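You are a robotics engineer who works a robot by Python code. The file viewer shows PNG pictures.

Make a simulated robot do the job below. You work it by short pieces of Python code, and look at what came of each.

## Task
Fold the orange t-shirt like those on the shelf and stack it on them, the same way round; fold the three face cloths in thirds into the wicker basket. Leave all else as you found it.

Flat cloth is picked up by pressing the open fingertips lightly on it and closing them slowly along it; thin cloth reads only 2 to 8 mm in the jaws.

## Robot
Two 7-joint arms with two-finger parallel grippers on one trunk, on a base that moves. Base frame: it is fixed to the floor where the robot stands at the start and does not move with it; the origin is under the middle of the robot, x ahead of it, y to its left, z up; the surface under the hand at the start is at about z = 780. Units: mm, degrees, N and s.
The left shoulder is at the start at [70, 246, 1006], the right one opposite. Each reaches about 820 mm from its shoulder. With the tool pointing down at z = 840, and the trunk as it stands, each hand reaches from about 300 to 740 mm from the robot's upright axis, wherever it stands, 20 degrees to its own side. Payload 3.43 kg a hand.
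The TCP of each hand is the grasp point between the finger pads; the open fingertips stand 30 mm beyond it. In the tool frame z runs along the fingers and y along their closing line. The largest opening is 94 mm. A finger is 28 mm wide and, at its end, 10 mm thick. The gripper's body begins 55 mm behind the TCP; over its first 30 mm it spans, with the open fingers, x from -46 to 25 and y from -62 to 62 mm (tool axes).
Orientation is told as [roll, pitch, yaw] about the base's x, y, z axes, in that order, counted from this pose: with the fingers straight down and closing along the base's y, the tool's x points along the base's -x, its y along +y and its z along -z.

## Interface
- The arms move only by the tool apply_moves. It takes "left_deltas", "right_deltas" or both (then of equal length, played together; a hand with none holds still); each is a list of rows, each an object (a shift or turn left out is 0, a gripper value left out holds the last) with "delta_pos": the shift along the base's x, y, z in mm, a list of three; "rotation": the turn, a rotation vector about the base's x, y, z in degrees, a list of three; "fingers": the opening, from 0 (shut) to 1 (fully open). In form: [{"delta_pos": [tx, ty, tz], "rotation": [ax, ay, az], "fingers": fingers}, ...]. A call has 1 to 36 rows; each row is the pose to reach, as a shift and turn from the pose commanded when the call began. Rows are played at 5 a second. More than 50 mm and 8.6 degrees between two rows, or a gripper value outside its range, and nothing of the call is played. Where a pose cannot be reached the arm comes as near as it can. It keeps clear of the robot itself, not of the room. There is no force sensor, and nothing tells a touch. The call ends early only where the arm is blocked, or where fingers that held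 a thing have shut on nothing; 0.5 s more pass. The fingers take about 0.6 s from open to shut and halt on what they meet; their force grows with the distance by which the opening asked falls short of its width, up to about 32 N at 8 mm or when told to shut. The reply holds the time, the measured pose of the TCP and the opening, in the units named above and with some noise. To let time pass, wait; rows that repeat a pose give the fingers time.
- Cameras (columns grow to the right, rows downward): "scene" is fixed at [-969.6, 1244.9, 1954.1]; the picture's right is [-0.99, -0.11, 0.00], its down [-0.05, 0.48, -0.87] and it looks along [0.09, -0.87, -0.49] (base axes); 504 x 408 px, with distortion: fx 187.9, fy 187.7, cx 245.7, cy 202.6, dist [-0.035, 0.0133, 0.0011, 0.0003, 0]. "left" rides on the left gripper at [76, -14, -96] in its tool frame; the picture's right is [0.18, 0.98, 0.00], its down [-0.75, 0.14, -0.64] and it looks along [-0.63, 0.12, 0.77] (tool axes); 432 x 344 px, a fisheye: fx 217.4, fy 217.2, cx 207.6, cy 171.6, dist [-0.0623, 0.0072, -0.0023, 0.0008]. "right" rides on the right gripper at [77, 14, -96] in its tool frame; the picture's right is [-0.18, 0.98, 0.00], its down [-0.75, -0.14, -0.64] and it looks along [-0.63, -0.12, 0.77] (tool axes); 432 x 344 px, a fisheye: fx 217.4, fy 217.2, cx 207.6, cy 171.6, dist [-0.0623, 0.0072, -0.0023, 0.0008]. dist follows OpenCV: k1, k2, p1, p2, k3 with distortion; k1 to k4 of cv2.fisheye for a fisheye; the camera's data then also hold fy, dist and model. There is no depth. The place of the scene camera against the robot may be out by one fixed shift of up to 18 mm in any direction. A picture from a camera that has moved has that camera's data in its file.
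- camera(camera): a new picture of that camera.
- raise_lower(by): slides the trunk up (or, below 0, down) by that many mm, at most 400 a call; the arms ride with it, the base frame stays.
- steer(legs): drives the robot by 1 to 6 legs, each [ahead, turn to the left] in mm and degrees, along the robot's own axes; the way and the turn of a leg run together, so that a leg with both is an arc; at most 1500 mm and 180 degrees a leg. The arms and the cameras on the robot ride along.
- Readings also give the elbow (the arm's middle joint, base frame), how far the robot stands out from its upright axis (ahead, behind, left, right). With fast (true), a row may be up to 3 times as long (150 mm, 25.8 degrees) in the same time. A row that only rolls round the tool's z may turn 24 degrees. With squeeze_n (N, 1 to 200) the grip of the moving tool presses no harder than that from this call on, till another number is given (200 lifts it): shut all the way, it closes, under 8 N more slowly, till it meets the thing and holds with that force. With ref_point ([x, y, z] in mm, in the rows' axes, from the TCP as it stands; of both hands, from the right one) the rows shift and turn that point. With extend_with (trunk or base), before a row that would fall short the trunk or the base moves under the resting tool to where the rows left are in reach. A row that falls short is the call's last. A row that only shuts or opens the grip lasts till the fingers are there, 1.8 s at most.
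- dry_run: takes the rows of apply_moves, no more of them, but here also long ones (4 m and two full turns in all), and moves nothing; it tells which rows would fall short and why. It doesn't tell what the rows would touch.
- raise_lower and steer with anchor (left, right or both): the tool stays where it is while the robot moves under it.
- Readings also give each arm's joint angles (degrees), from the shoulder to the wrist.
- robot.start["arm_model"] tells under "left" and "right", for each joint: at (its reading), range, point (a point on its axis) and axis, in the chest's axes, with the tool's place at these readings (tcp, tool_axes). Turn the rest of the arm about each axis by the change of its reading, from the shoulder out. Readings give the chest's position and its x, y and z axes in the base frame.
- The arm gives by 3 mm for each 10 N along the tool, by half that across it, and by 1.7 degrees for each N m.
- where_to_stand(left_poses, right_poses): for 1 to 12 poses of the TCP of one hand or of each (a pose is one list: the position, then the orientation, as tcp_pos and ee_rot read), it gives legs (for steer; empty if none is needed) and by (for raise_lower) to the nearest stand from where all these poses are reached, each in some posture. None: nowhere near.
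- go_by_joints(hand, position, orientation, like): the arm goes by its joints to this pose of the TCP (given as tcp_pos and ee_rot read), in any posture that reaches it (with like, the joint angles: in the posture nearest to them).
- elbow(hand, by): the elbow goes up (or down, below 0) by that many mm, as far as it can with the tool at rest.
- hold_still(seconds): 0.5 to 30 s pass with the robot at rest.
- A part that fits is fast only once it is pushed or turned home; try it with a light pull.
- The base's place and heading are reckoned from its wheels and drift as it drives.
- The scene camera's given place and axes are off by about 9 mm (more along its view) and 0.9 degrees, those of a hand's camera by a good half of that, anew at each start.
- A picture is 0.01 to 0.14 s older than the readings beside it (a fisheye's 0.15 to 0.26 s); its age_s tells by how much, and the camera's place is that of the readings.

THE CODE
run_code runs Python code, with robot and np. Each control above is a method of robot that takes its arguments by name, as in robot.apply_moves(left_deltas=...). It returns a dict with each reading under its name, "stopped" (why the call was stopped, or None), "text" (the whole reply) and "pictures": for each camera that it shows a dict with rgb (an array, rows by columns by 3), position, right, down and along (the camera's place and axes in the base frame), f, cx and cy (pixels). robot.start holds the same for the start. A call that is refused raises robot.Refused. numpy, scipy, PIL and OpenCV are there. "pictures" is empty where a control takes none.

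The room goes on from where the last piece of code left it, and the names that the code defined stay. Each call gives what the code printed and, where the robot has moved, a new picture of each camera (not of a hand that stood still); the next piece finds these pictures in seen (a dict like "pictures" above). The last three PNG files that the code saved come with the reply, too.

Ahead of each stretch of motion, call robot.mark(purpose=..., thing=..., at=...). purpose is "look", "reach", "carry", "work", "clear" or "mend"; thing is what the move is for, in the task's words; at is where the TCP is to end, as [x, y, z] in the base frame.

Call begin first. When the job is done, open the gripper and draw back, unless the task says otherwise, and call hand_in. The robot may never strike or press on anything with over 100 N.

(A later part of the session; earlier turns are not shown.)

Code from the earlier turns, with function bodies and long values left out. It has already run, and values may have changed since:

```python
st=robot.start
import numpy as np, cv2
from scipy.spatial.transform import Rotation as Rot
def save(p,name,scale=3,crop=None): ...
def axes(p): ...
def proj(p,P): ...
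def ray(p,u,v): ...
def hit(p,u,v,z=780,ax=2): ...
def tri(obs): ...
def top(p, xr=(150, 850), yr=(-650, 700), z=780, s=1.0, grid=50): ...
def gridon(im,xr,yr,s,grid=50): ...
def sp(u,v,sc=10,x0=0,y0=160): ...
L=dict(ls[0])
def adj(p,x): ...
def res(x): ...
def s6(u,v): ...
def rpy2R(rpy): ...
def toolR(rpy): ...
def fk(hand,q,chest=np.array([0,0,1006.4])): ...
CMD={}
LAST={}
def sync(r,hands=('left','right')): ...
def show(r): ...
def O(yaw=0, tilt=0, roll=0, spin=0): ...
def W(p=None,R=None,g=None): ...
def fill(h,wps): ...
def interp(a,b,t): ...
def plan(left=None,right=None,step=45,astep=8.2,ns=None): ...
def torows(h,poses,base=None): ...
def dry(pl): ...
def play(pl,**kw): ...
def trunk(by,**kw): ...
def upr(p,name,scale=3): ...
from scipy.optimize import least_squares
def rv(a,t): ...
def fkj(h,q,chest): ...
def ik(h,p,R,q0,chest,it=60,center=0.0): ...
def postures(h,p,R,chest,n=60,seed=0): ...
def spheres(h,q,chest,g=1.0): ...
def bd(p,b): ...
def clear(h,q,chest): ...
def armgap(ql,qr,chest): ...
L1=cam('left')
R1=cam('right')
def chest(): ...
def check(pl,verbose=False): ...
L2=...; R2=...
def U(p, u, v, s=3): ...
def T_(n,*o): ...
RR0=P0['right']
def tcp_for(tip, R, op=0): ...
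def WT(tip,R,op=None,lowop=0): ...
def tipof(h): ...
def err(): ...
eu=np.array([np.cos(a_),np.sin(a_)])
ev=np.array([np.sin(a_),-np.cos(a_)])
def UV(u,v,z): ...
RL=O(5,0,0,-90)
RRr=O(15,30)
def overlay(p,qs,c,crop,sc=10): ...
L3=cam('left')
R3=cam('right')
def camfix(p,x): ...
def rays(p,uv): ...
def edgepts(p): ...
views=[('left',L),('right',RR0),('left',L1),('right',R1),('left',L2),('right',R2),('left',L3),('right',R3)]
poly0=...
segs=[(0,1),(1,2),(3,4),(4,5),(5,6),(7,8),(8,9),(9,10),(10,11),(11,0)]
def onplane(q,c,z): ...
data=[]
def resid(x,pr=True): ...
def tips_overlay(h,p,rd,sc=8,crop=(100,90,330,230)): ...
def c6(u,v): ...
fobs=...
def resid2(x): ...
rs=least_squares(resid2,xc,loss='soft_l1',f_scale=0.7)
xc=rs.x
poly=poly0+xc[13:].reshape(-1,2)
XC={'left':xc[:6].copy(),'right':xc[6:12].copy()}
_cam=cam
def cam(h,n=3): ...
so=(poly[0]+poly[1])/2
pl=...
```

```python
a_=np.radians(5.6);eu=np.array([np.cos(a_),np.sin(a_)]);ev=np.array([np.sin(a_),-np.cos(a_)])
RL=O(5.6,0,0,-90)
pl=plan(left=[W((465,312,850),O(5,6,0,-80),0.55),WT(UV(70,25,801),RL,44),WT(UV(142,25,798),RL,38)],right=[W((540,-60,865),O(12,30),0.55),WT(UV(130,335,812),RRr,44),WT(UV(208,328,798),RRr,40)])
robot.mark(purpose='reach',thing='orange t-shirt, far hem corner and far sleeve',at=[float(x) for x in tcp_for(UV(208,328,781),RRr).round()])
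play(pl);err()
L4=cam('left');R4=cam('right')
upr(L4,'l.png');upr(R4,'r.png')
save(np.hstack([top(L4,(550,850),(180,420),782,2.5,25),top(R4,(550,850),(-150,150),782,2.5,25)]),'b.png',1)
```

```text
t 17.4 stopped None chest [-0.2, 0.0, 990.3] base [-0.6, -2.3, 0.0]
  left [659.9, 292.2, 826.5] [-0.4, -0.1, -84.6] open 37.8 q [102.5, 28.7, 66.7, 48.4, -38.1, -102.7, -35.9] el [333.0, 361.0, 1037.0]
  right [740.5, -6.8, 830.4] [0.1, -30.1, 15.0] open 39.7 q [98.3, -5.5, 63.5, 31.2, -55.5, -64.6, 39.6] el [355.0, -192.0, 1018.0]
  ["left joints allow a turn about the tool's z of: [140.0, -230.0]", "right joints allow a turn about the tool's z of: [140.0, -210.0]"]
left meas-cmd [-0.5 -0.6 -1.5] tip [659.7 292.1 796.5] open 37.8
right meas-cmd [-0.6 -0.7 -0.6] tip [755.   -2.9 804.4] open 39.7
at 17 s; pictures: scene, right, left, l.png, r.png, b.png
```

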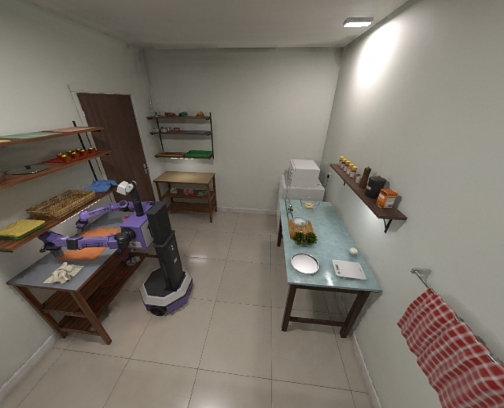

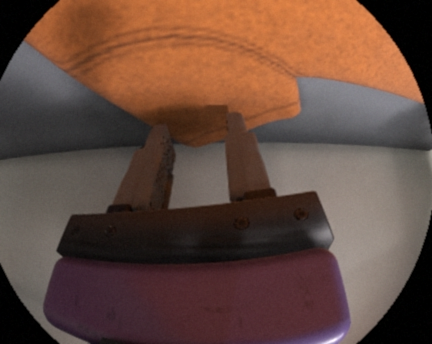

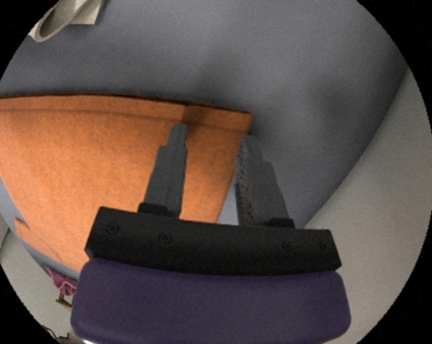

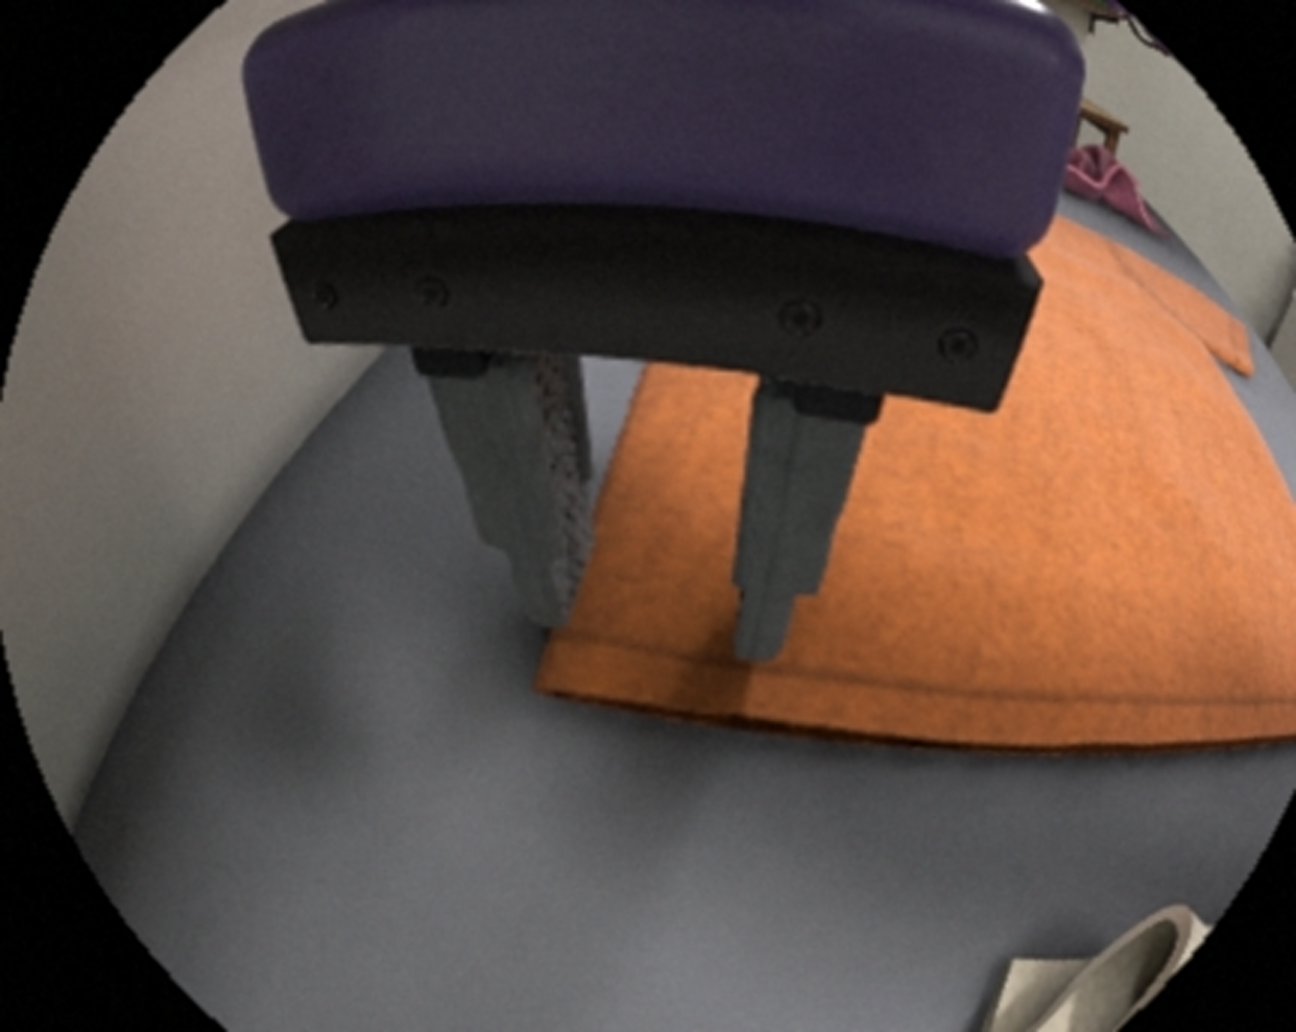

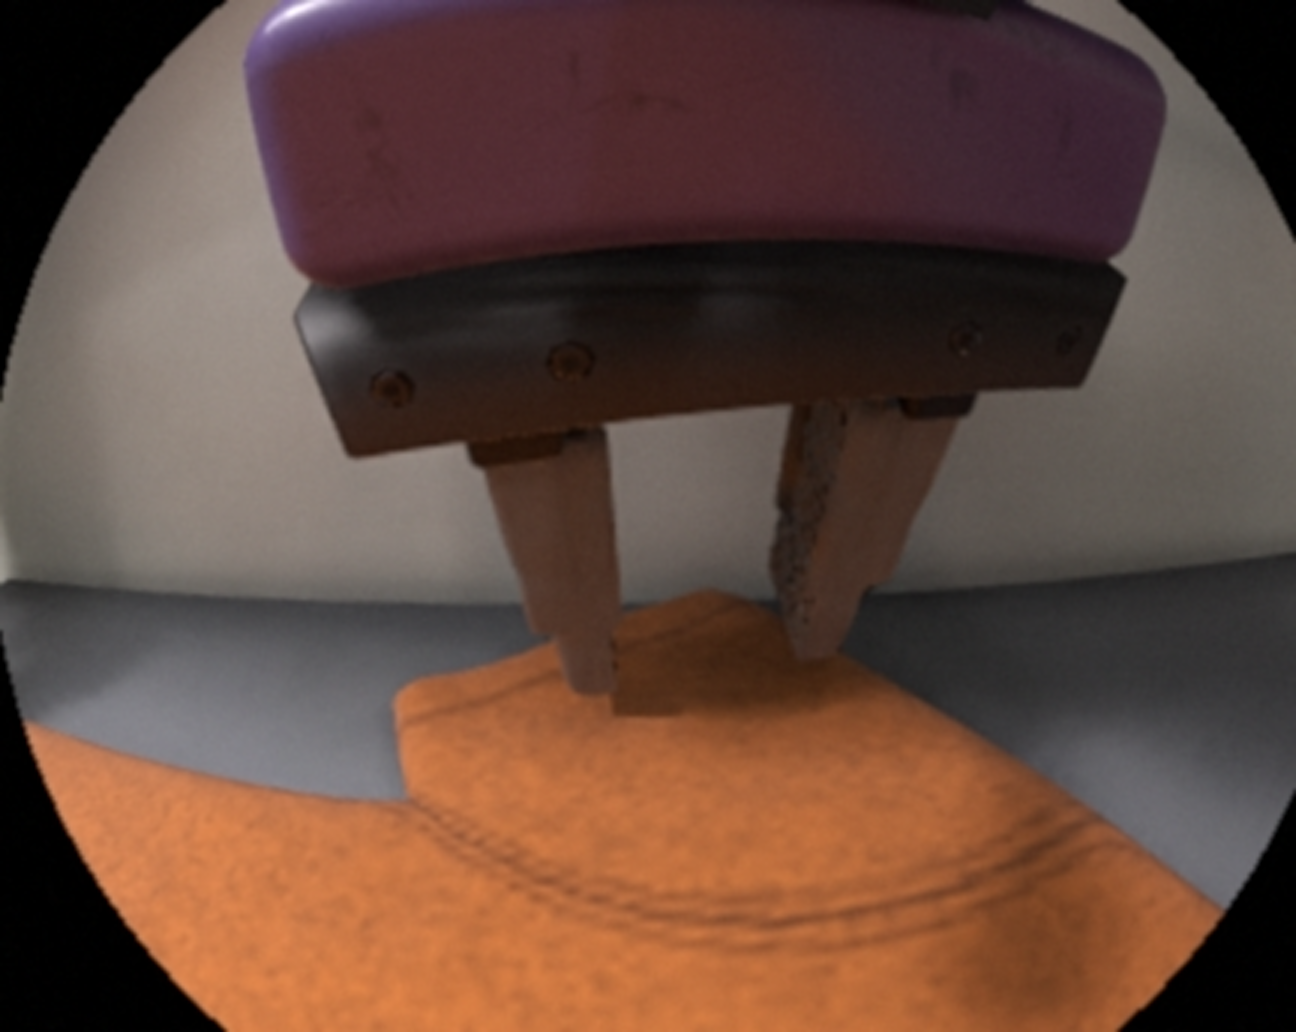

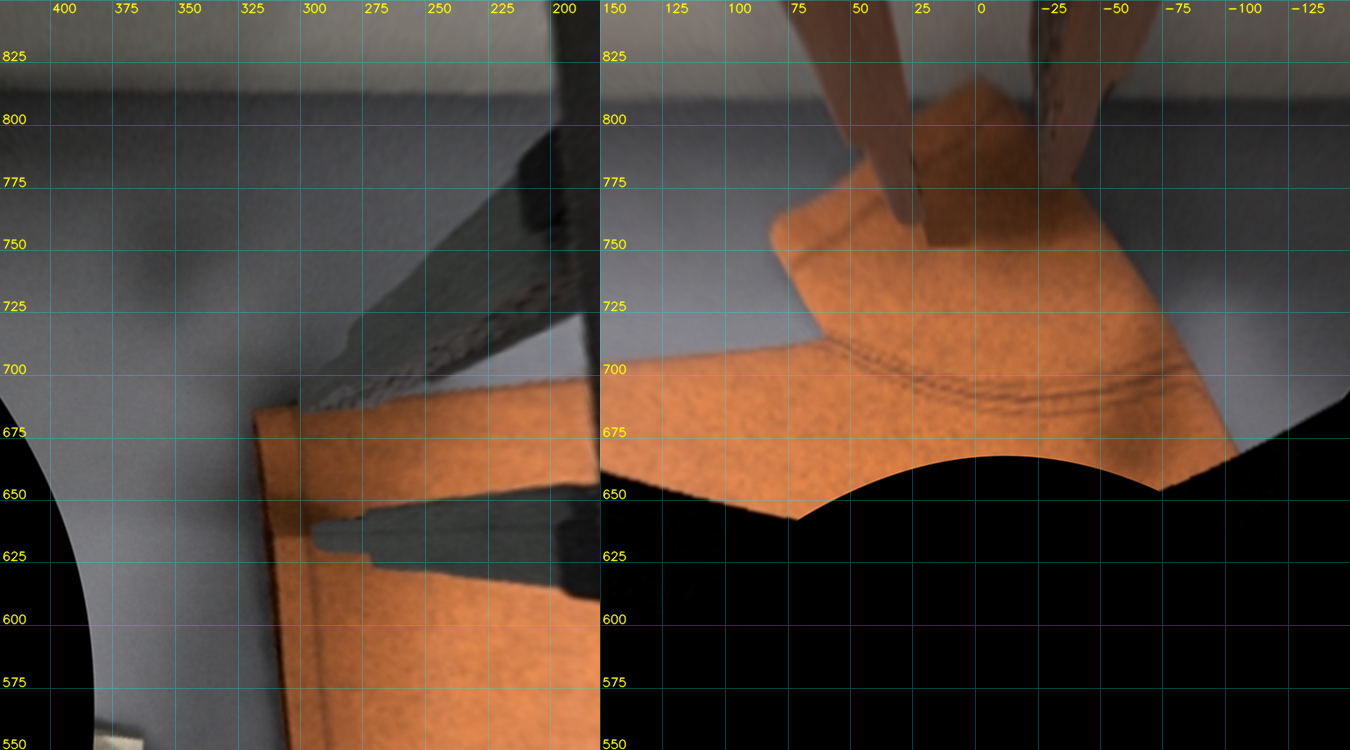

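```python
def down(z):
    pl=plan(left=[WT(UV(146,24,z),RL,38)],right=[WT(UV(210,329,z),RRr,40)],step=8)
    r=play(pl);err()
down(783)
down(779)
```

```text
t 18.4 stopped None chest [-0.2, 0.0, 990.3] base [-0.6, -2.3, 0.0]
  left [664.0, 293.6, 812.9] [-0.3, 0.0, -84.5] open 37.8 q [100.9, 27.7, 66.4, 46.4, -38.7, -101.1, -37.6] el [336.0, 357.0, 1030.0]
  right [742.5, -7.2, 815.8] [0.1, -30.3, 15.0] open 39.7 q [96.6, -6.3, 62.8, 29.5, -55.8, -63.1, 38.5] el [355.0, -188.0, 1010.0]
  ["left joints allow a turn about the tool's z of: [140.0, -230.0]", "right joints allow a turn about the tool's z of: [140.0, -210.0]"]
left meas-cmd [-0.3 -0.6 -0.1] tip [663.8 293.6 782.9] open 37.8
right meas-cmd [-0.7 -0.3 -0.2] tip [757.1  -3.2 789.9] open 39.7
t 18.8 stopped None chest [-0.9, -0.1, 990.5] base [-0.6, -2.3, 0.0]
  left [663.8, 293.6, 812.1] [-0.2, -0.1, -84.5] open 37.8 q [100.8, 27.6, 66.3, 46.3, -38.8, -100.8, -37.8] el [337.0, 356.0, 1029.0]
  right [742.4, -7.2, 814.9] [0.1, -30.4, 14.9] open 39.7 q [96.4, -6.3, 62.6, 29.5, -55.9, -62.7, 38.5] el [355.0, -188.0, 1009.0]
  ["left joints allow a turn about the tool's z of: [140.0, -230.0]", "right joints allow a turn about the tool's z of: [140.0, -210.0]"]
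left meas-cmd [-0.5 -0.6  3.1] tip [663.7 293.5 782.1] open 37.8
right meas-cmd [-0.8 -0.3  2.9] tip [757.1  -3.2 789. ] open 39.7
at 19 s; pictures: scene, right, left
```

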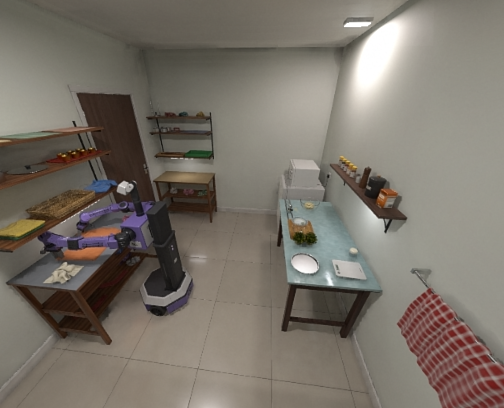

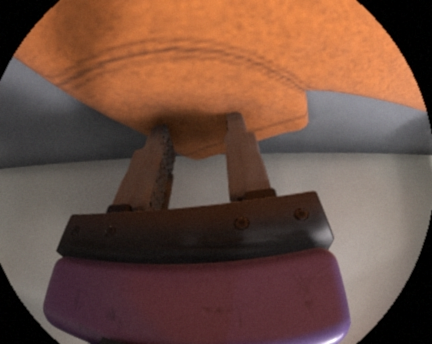

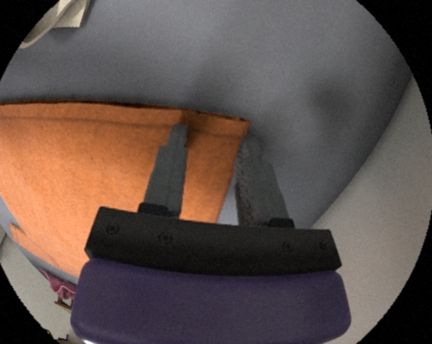

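```python
robot.mark(purpose='work',thing='orange t-shirt, pinch the far hem corner and far sleeve',at=[float(x) for x in CMD['right']['p'].round()])
pl=plan(left=[WT(UV(131,24,780.3),RL,6),W(g=0)],right=[WT(UV(210,329,780.3),RRr,6),W(g=0)],ns=[7,1])
play(pl);err()
L4=cam('left');R4=cam('right')
upr(L4,'l.png');upr(R4,'r.png')
```

```text
t 22.2 stopped None chest [-0.7, -0.3, 990.3] base [-0.7, -2.3, 0.0]
  left [649.9, 291.9, 812.4] [0.0, -0.2, -84.3] open 2.4 q [103.1, 31.6, 65.1, 54.5, -39.9, -98.7, -35.0] el [327.0, 375.0, 1037.0]
  right [743.0, -7.5, 815.0] [0.3, -30.0, 14.7] open 2.4 q [96.0, -7.1, 62.9, 27.7, -55.1, -63.7, 37.8] el [354.0, -184.0, 1007.0]
  ["left joints allow a turn about the tool's z of: [150.0, -240.0]", "right joints allow a turn about the tool's z of: [140.0, -210.0]"]
left meas-cmd [ 0.6 -0.9  2.1] tip [649.9 291.8 782.4] open 2.4
right meas-cmd [-0.2 -0.6  1.7] tip [757.5  -3.5 789. ] open 2.4
at 22 s; pictures: scene, right, left, l.png, r.png
```

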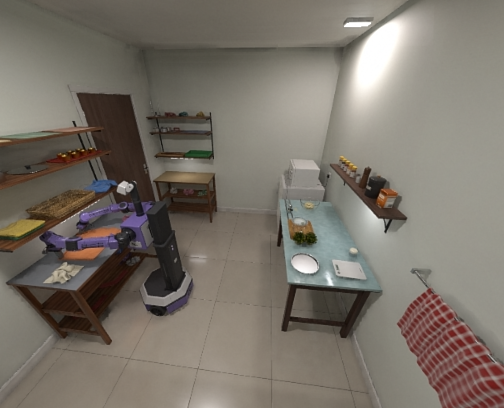

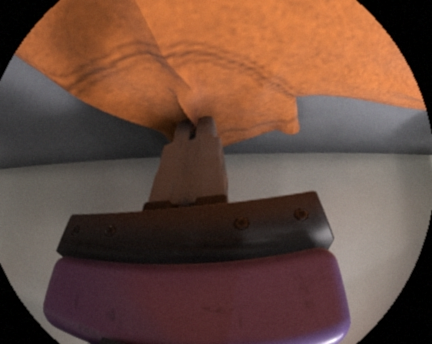

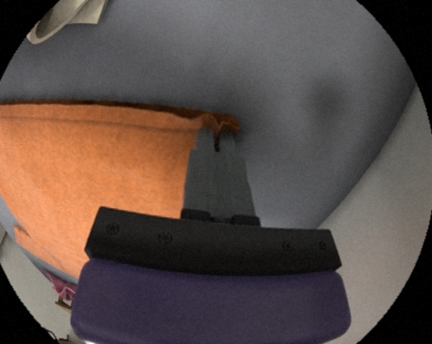

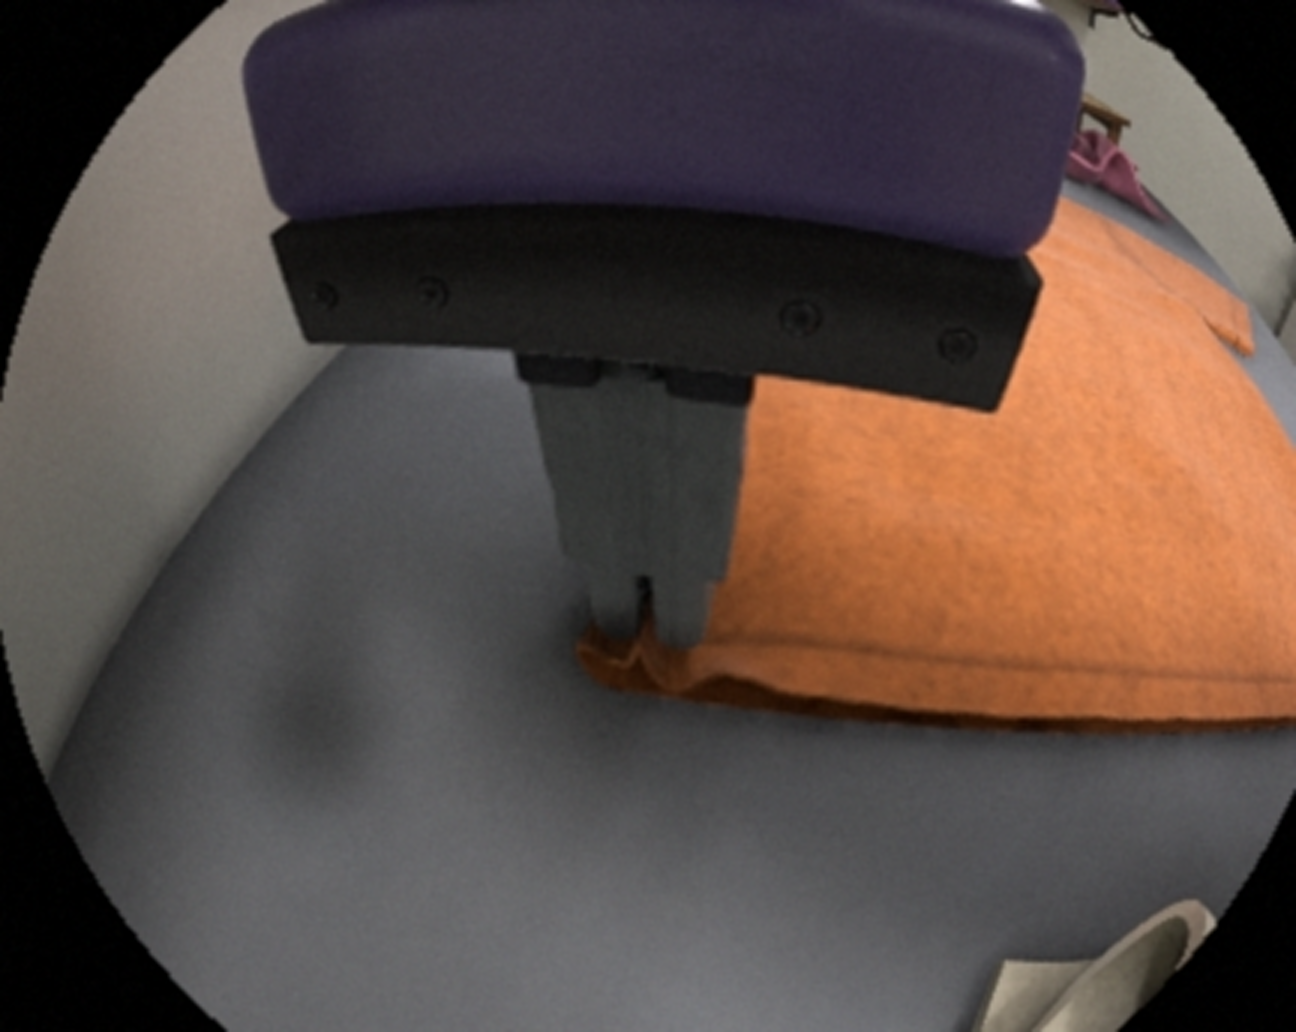

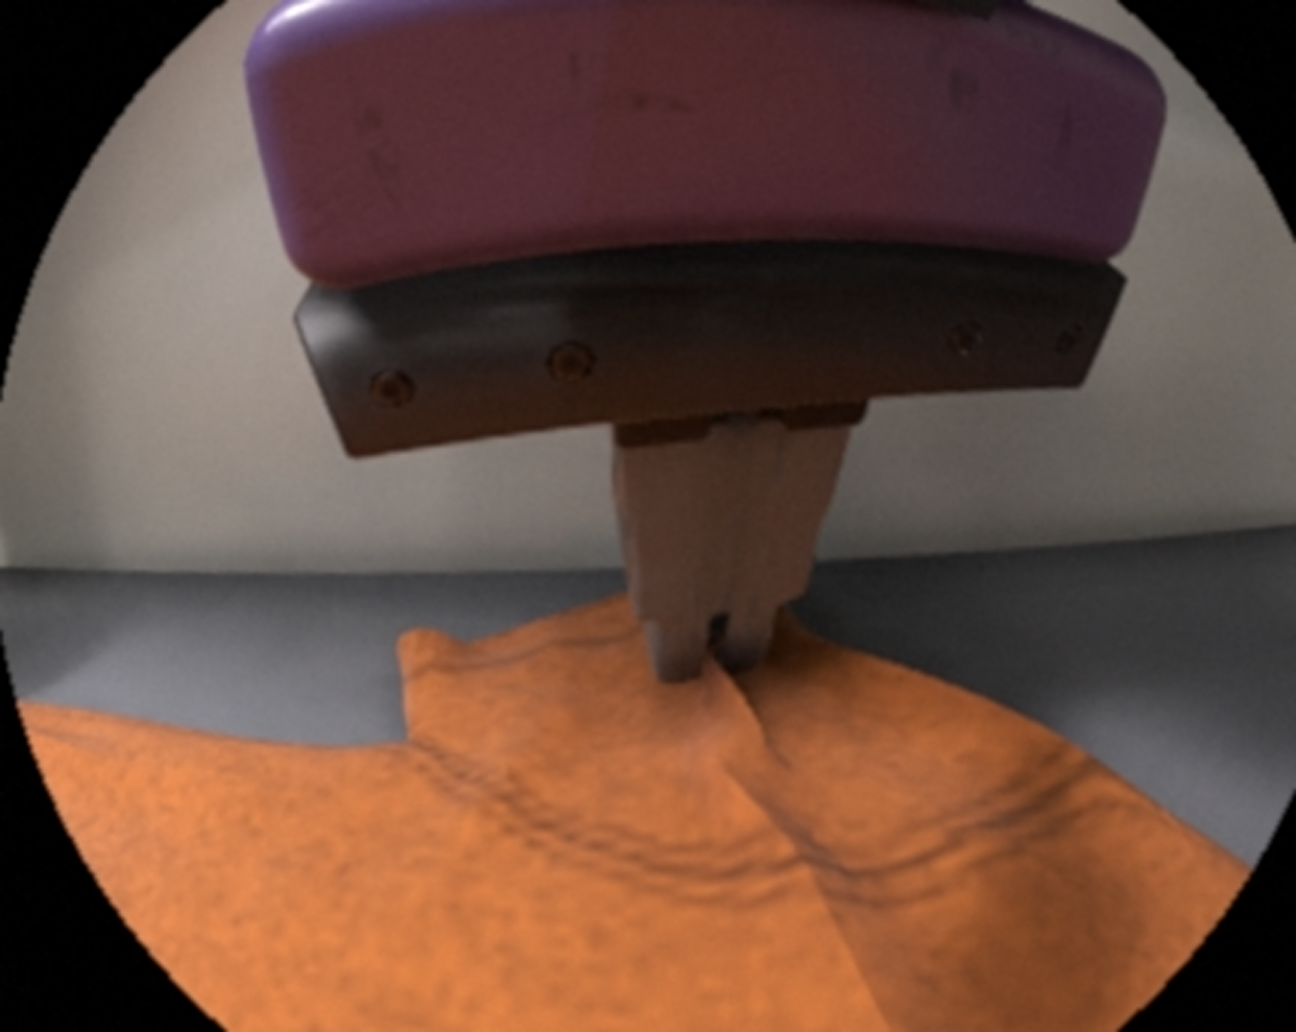

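```python
def OL(t): return O(5.6,t,0,-90)
robot.mark(purpose='work',thing='orange t-shirt, fold the far side in',at=[float(x) for x in UV(-30,329,830).round()])
pl=plan(left=[WT(UV(124,24,797),OL(7)),WT(UV(108,23,814),OL(17)),WT(UV(72,22,834),OL(32))],
        right=[WT(UV(195,329,803),O(14,31)),WT(UV(160,330,836),O(12,33)),WT(UV(85,331,875),O(9,36))],step=25,astep=6)
check(pl)
if dry(pl):
    play(pl);err()
    L4=cam('left');R4=cam('right');S4=cam('scene')
    upr(L4,'l.png');upr(R4,'r.png');save(S4,'s.png',10,(30,205,130,290))
```

```text
left min clear (12, 'wrist', 'shelf1', 4) end q [121.  61.  60. 110. -83. -75. -11.] elbow [ 215.  488. 1060.]
right min clear (-11, 'wrist', 'shelf1', 6) end q [123.  17.  61.  89. -73. -64.  82.] elbow [ 316. -306. 1132.]
arm gap (192, 'wrist', 'body', 7)
dry 8 rows: every row is in reach
t 24.6 stopped None chest [0.4, 0.0, 991.2] base [-0.6, -2.3, 0.0]
  left [575.2, 287.2, 863.5] [31.6, -0.1, -84.5] open 2.4 q [119.0, 61.8, 61.9, 110.0, -83.1, -75.9, -11.6] el [216.0, 489.0, 1057.0]
  right [616.2, -20.8, 906.3] [0.1, -36.1, 9.2] open 2.4 q [127.7, 14.2, 54.4, 89.2, -69.6, -58.1, 80.2] el [307.1, -294.0, 1153.0]
  ["left joints allow a turn about the tool's z of: [160.0, -180.0]", "right joints allow a turn about the tool's z of: [130.0, -250.0]"]
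left meas-cmd [ 0.6 -0.2 -1.2] tip [590.9 288.7 837.9] open 2.4
right meas-cmd [ 0.1 -0.8 -1.2] tip [633.6 -17.9 882.1] open 2.4
at 28 s; pictures: scene, right, left, l.png, r.png, s.png
```

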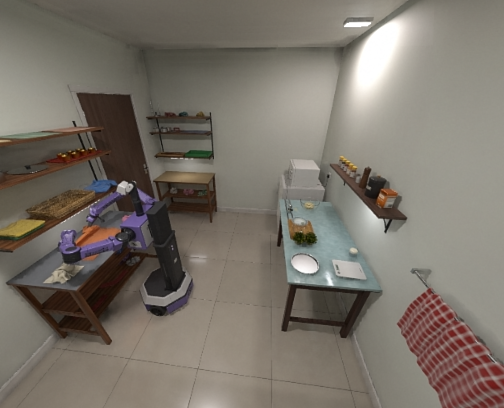

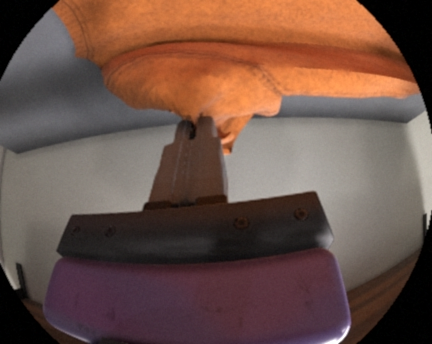

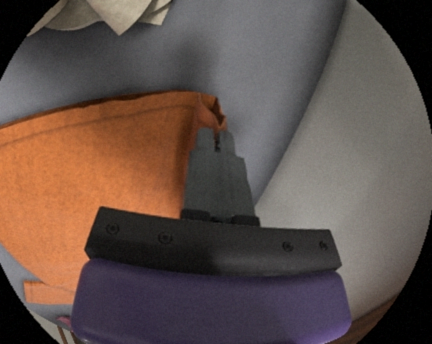

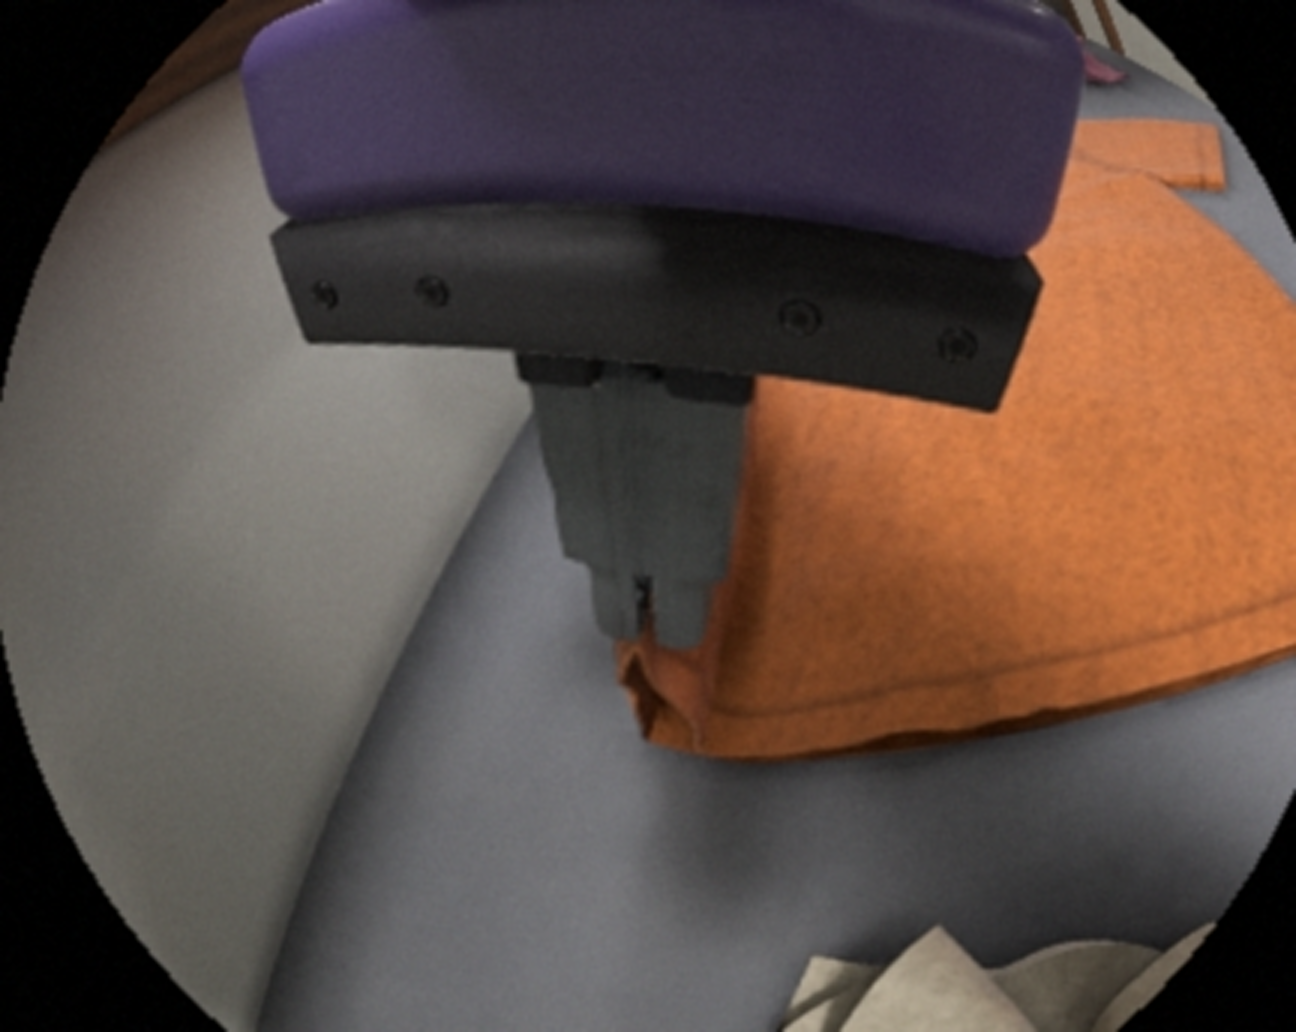

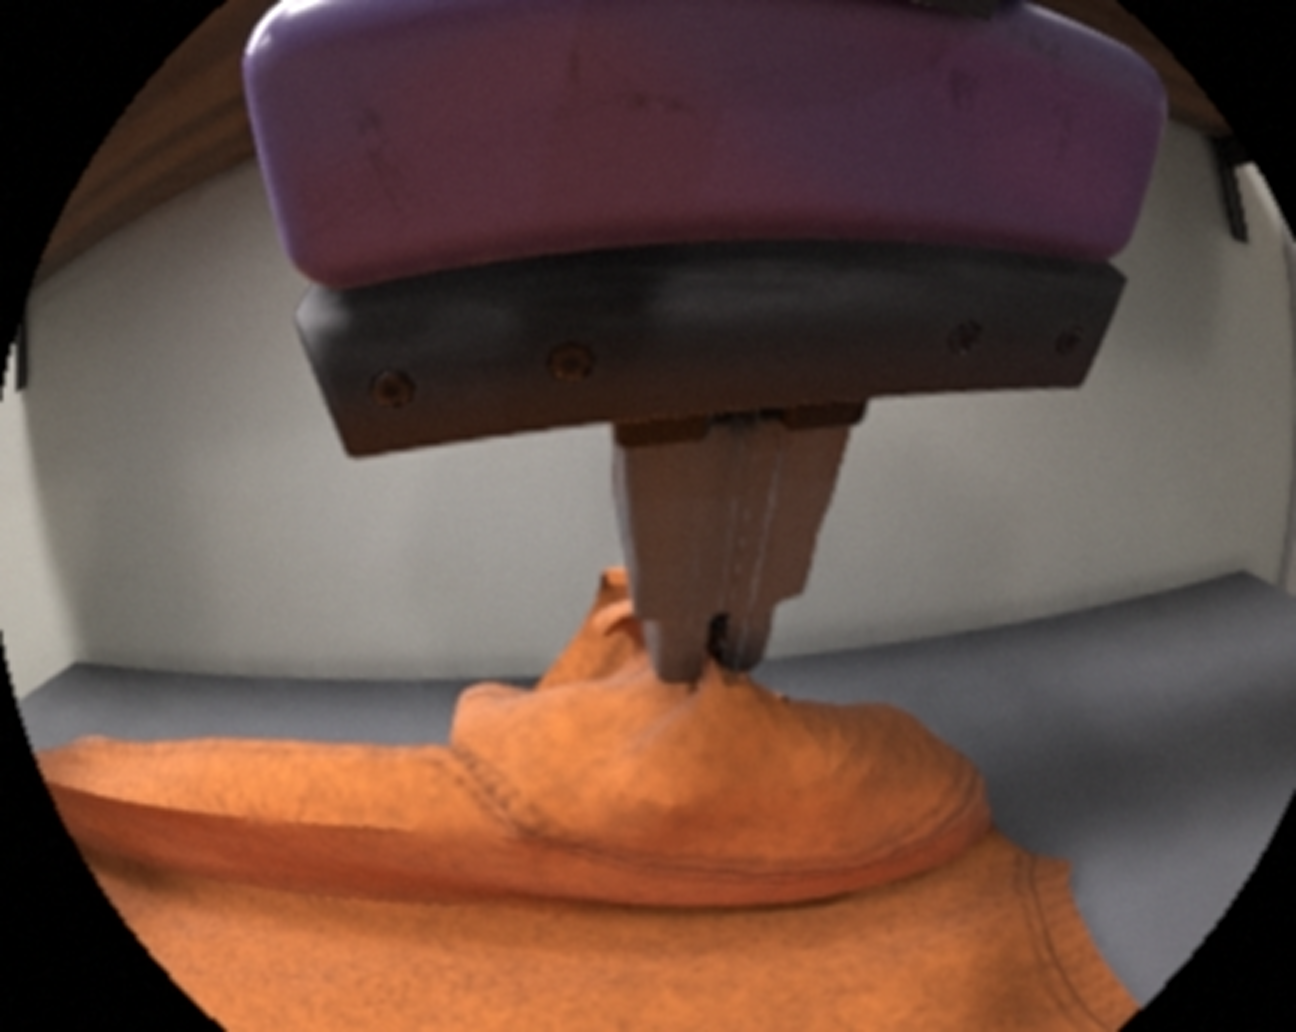

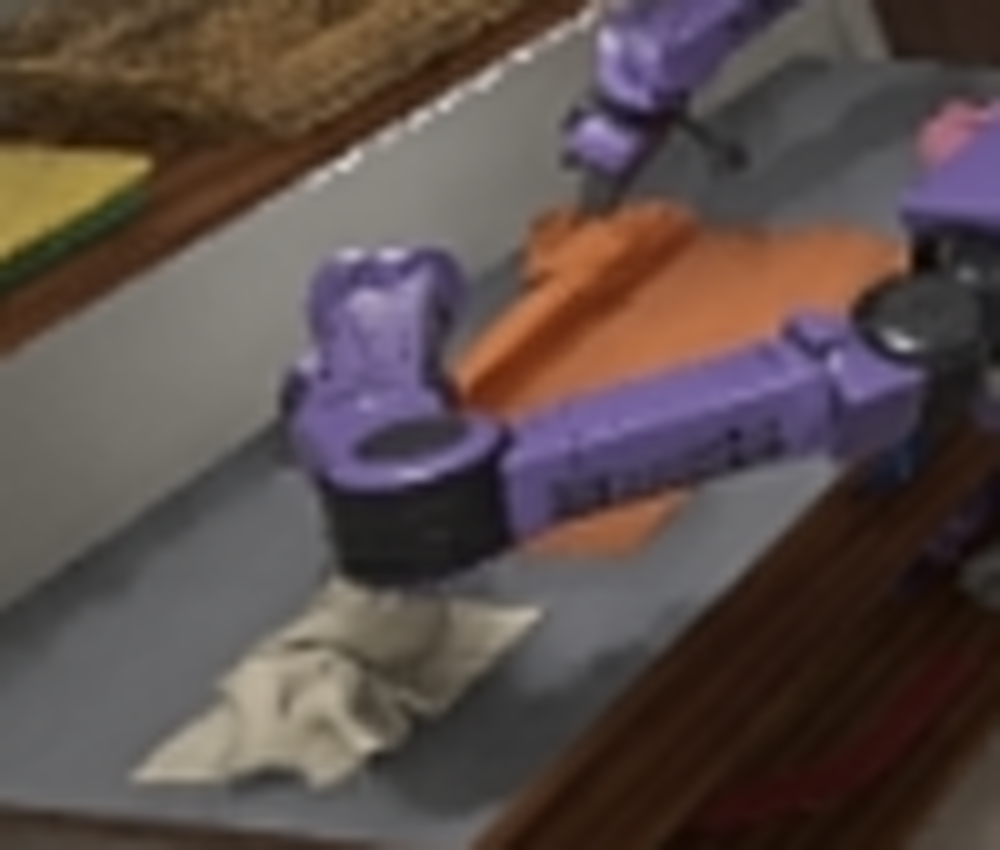

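```python
def check(pl,verbose=False):
    qs={};worst=99
    for h in('left','right'):
        q=np.array(LAST[h+'_joint angles']);cs=[];qs[h]=[]
        n=len(next(iter(pl.values())))
        for i in range(n):
            if h in pl:
                w=pl[h][i];q,ok=ik(h,w['p'],w['R'],q,chest(),center=0.1)
                if not ok: print(h,'ik fail row',i,q.round())
            cs.append(clear(h,q,chest())+(i,));qs[h].append(q)
        if h in pl:
            print(h,'min clear',min(cs),'end q',q.round(),'elbow',fkj(h,q,chest())[0][3].round()); worst=min(worst,min(cs)[0])
    g=min(armgap(a,b,chest())+(i,) for i,(a,b) in enumerate(zip(qs['left'],qs['right'])));print('arm gap',g)
    return min(worst,g[0])
def go(pl,m=3,**kw):
    c=check(pl);d=dry(pl)
    if c<m or not d: raise RuntimeError('not played: clearance %s, dry %s'%(c,d))
    r=play(pl,**kw);err();return r
def look(hands=('left','right'),scene=None):
    global LL,RR,SS
    ims=[]
    if 'left' in hands: LL=cam('left');ims.append(LL['rgb'][::-1,::-1])
    if 'right' in hands: RR=cam('right');ims.append(RR['rgb'][::-1,::-1])
    im=np.hstack(ims);im=np.clip(255*(im/255.)**0.8,0,255).astype(np.uint8)
    save(np.ascontiguousarray(im),'h.png',2 if len(ims)==2 else 3)
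    if scene: SS=cam('scene');save(SS,'s.png',8,scene)
pl=plan(left=[WT(UV(45,22,822),OL(42)),WT(UV(22,22,800),OL(50))],
        right=[WT(UV(22,331,856),O(7,44)),WT(UV(-35,331,812),O(6,52))],step=25,astep=5)
go(pl);look(scene=(30,205,130,290))
save(np.hstack([top(LL,(400,700),(150,400),790,2.5,25),top(RR,(400,700),(-200,150),790,2.5,25)]),'b.png',1)
```

```text
left min clear (35, 'body', 'table', 6) end q [ 112.   76.   59.  133. -123.  -72.    9.] elbow [ 162.  522. 1012.]
right min clear (20, 'wrist', 'shelf1', 0) end q [ 128.   20.   53.  126. -110.  -74.  137.] elbow [ 303. -321. 1149.]
arm gap (183, 'wrist', 'body', 6)
dry 7 rows: every row is in reach
t 30.4 stopped None chest [0.1, 0.2, 990.7] base [-0.6, -2.3, 0.0]
  left [517.8, 281.4, 826.0] [49.7, 0.0, -84.5] open 2.4 q [114.5, 75.7, 56.2, 132.8, -122.5, -71.5, 9.3] el [163.0, 521.0, 1015.0]
  right [490.9, -31.2, 840.9] [0.1, -52.1, 6.0] open 2.4 q [137.2, 11.7, 45.7, 126.0, -110.8, -63.8, 141.9] el [281.0, -284.0, 1188.0]
  ["left joints allow a turn about the tool's z of: [260.0, -160.0]", "right joints allow a turn about the tool's z of: [40.0, -150.0]"]
left meas-cmd [ 0.  -0.5 -0.9] tip [540.6 283.6 806.6] open 2.4
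right meas-cmd [ 0.3  0.2 -0.6] tip [514.4 -28.7 822.5] open 2.4
at 36 s; pictures: scene, right, left, h.png, s.png, b.png
```

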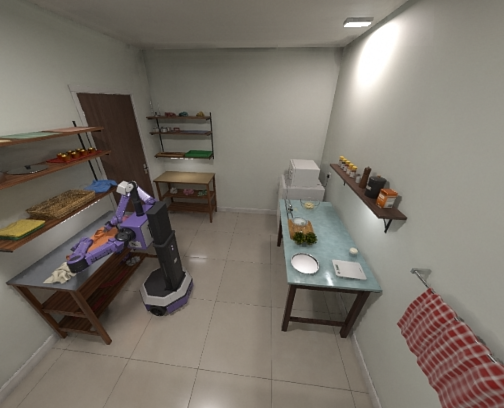

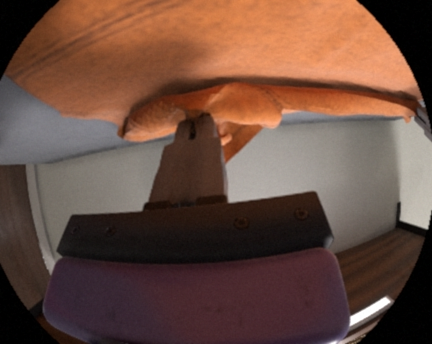

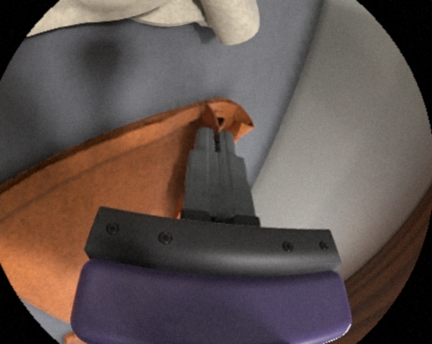

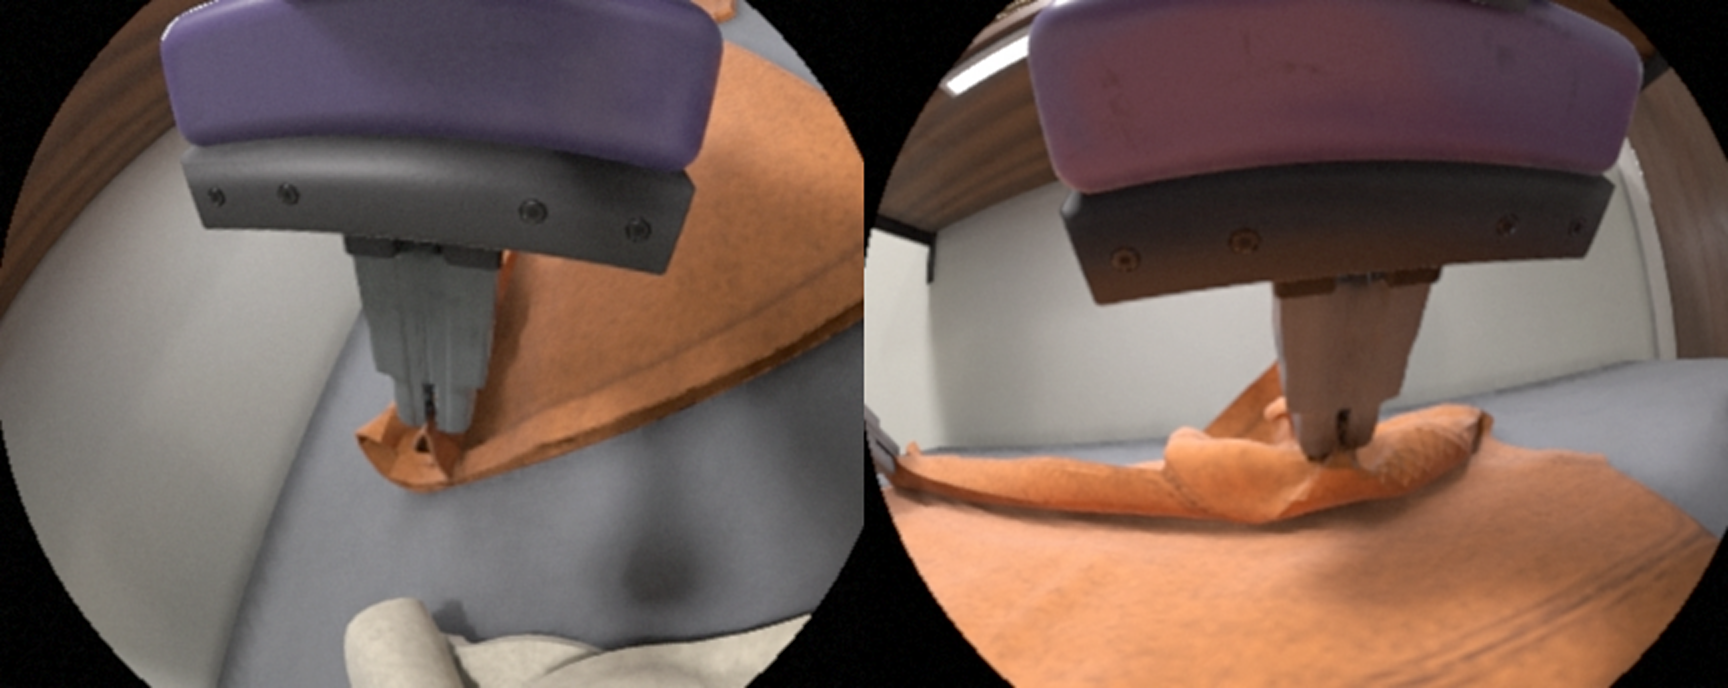

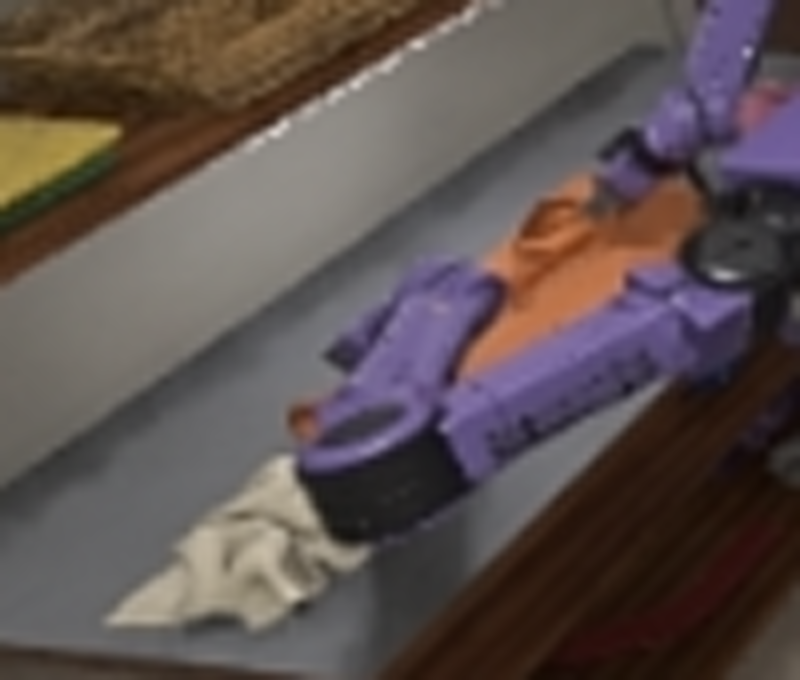

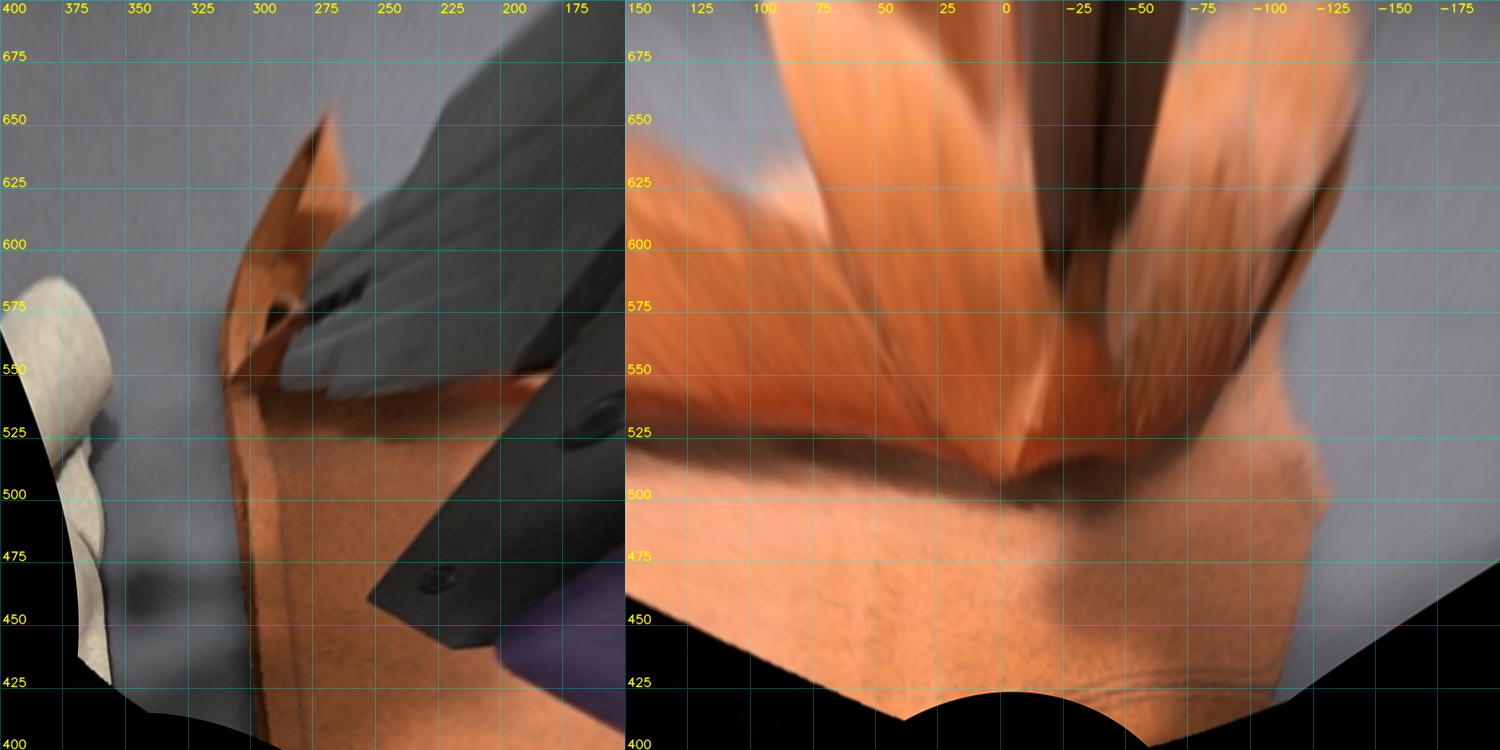

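```python
def zoom(p,crop,sc,name,pts=None):
    im=np.ascontiguousarray(p['rgb'][::-1,::-1]);im=np.clip(255*(im/255.)**0.75,0,255).astype(np.uint8)
    im=cv2.resize(im[crop[1]:crop[3],crop[0]:crop[2]],None,fx=sc,fy=sc,interpolation=cv2.INTER_CUBIC)
    for P_,txt in (pts or []):
        uv=np.array([431,343])-proj(p,np.array(P_,float));a=((uv-crop[:2]+.5)*sc).astype(int)
        cv2.circle(im,(int(a[0]),int(a[1])),3,(0,255,0),-1);cv2.putText(im,txt,(int(a[0])+4,int(a[1])-4),0,0.45,(255,255,0),1,cv2.LINE_AA)
    save(im,name,1)
pts=[(UV(u,0,z),'%d,%d'%(u,z)) for u in(0,30,60,90,120) for z in(782,802,822)]
zoom(LL,(150,180,290,270),10,'a.png',pts)
save(SS,'s.png',16,(55,215,115,270))
```

```text
at 36 s; pictures: a.png, s.png
```

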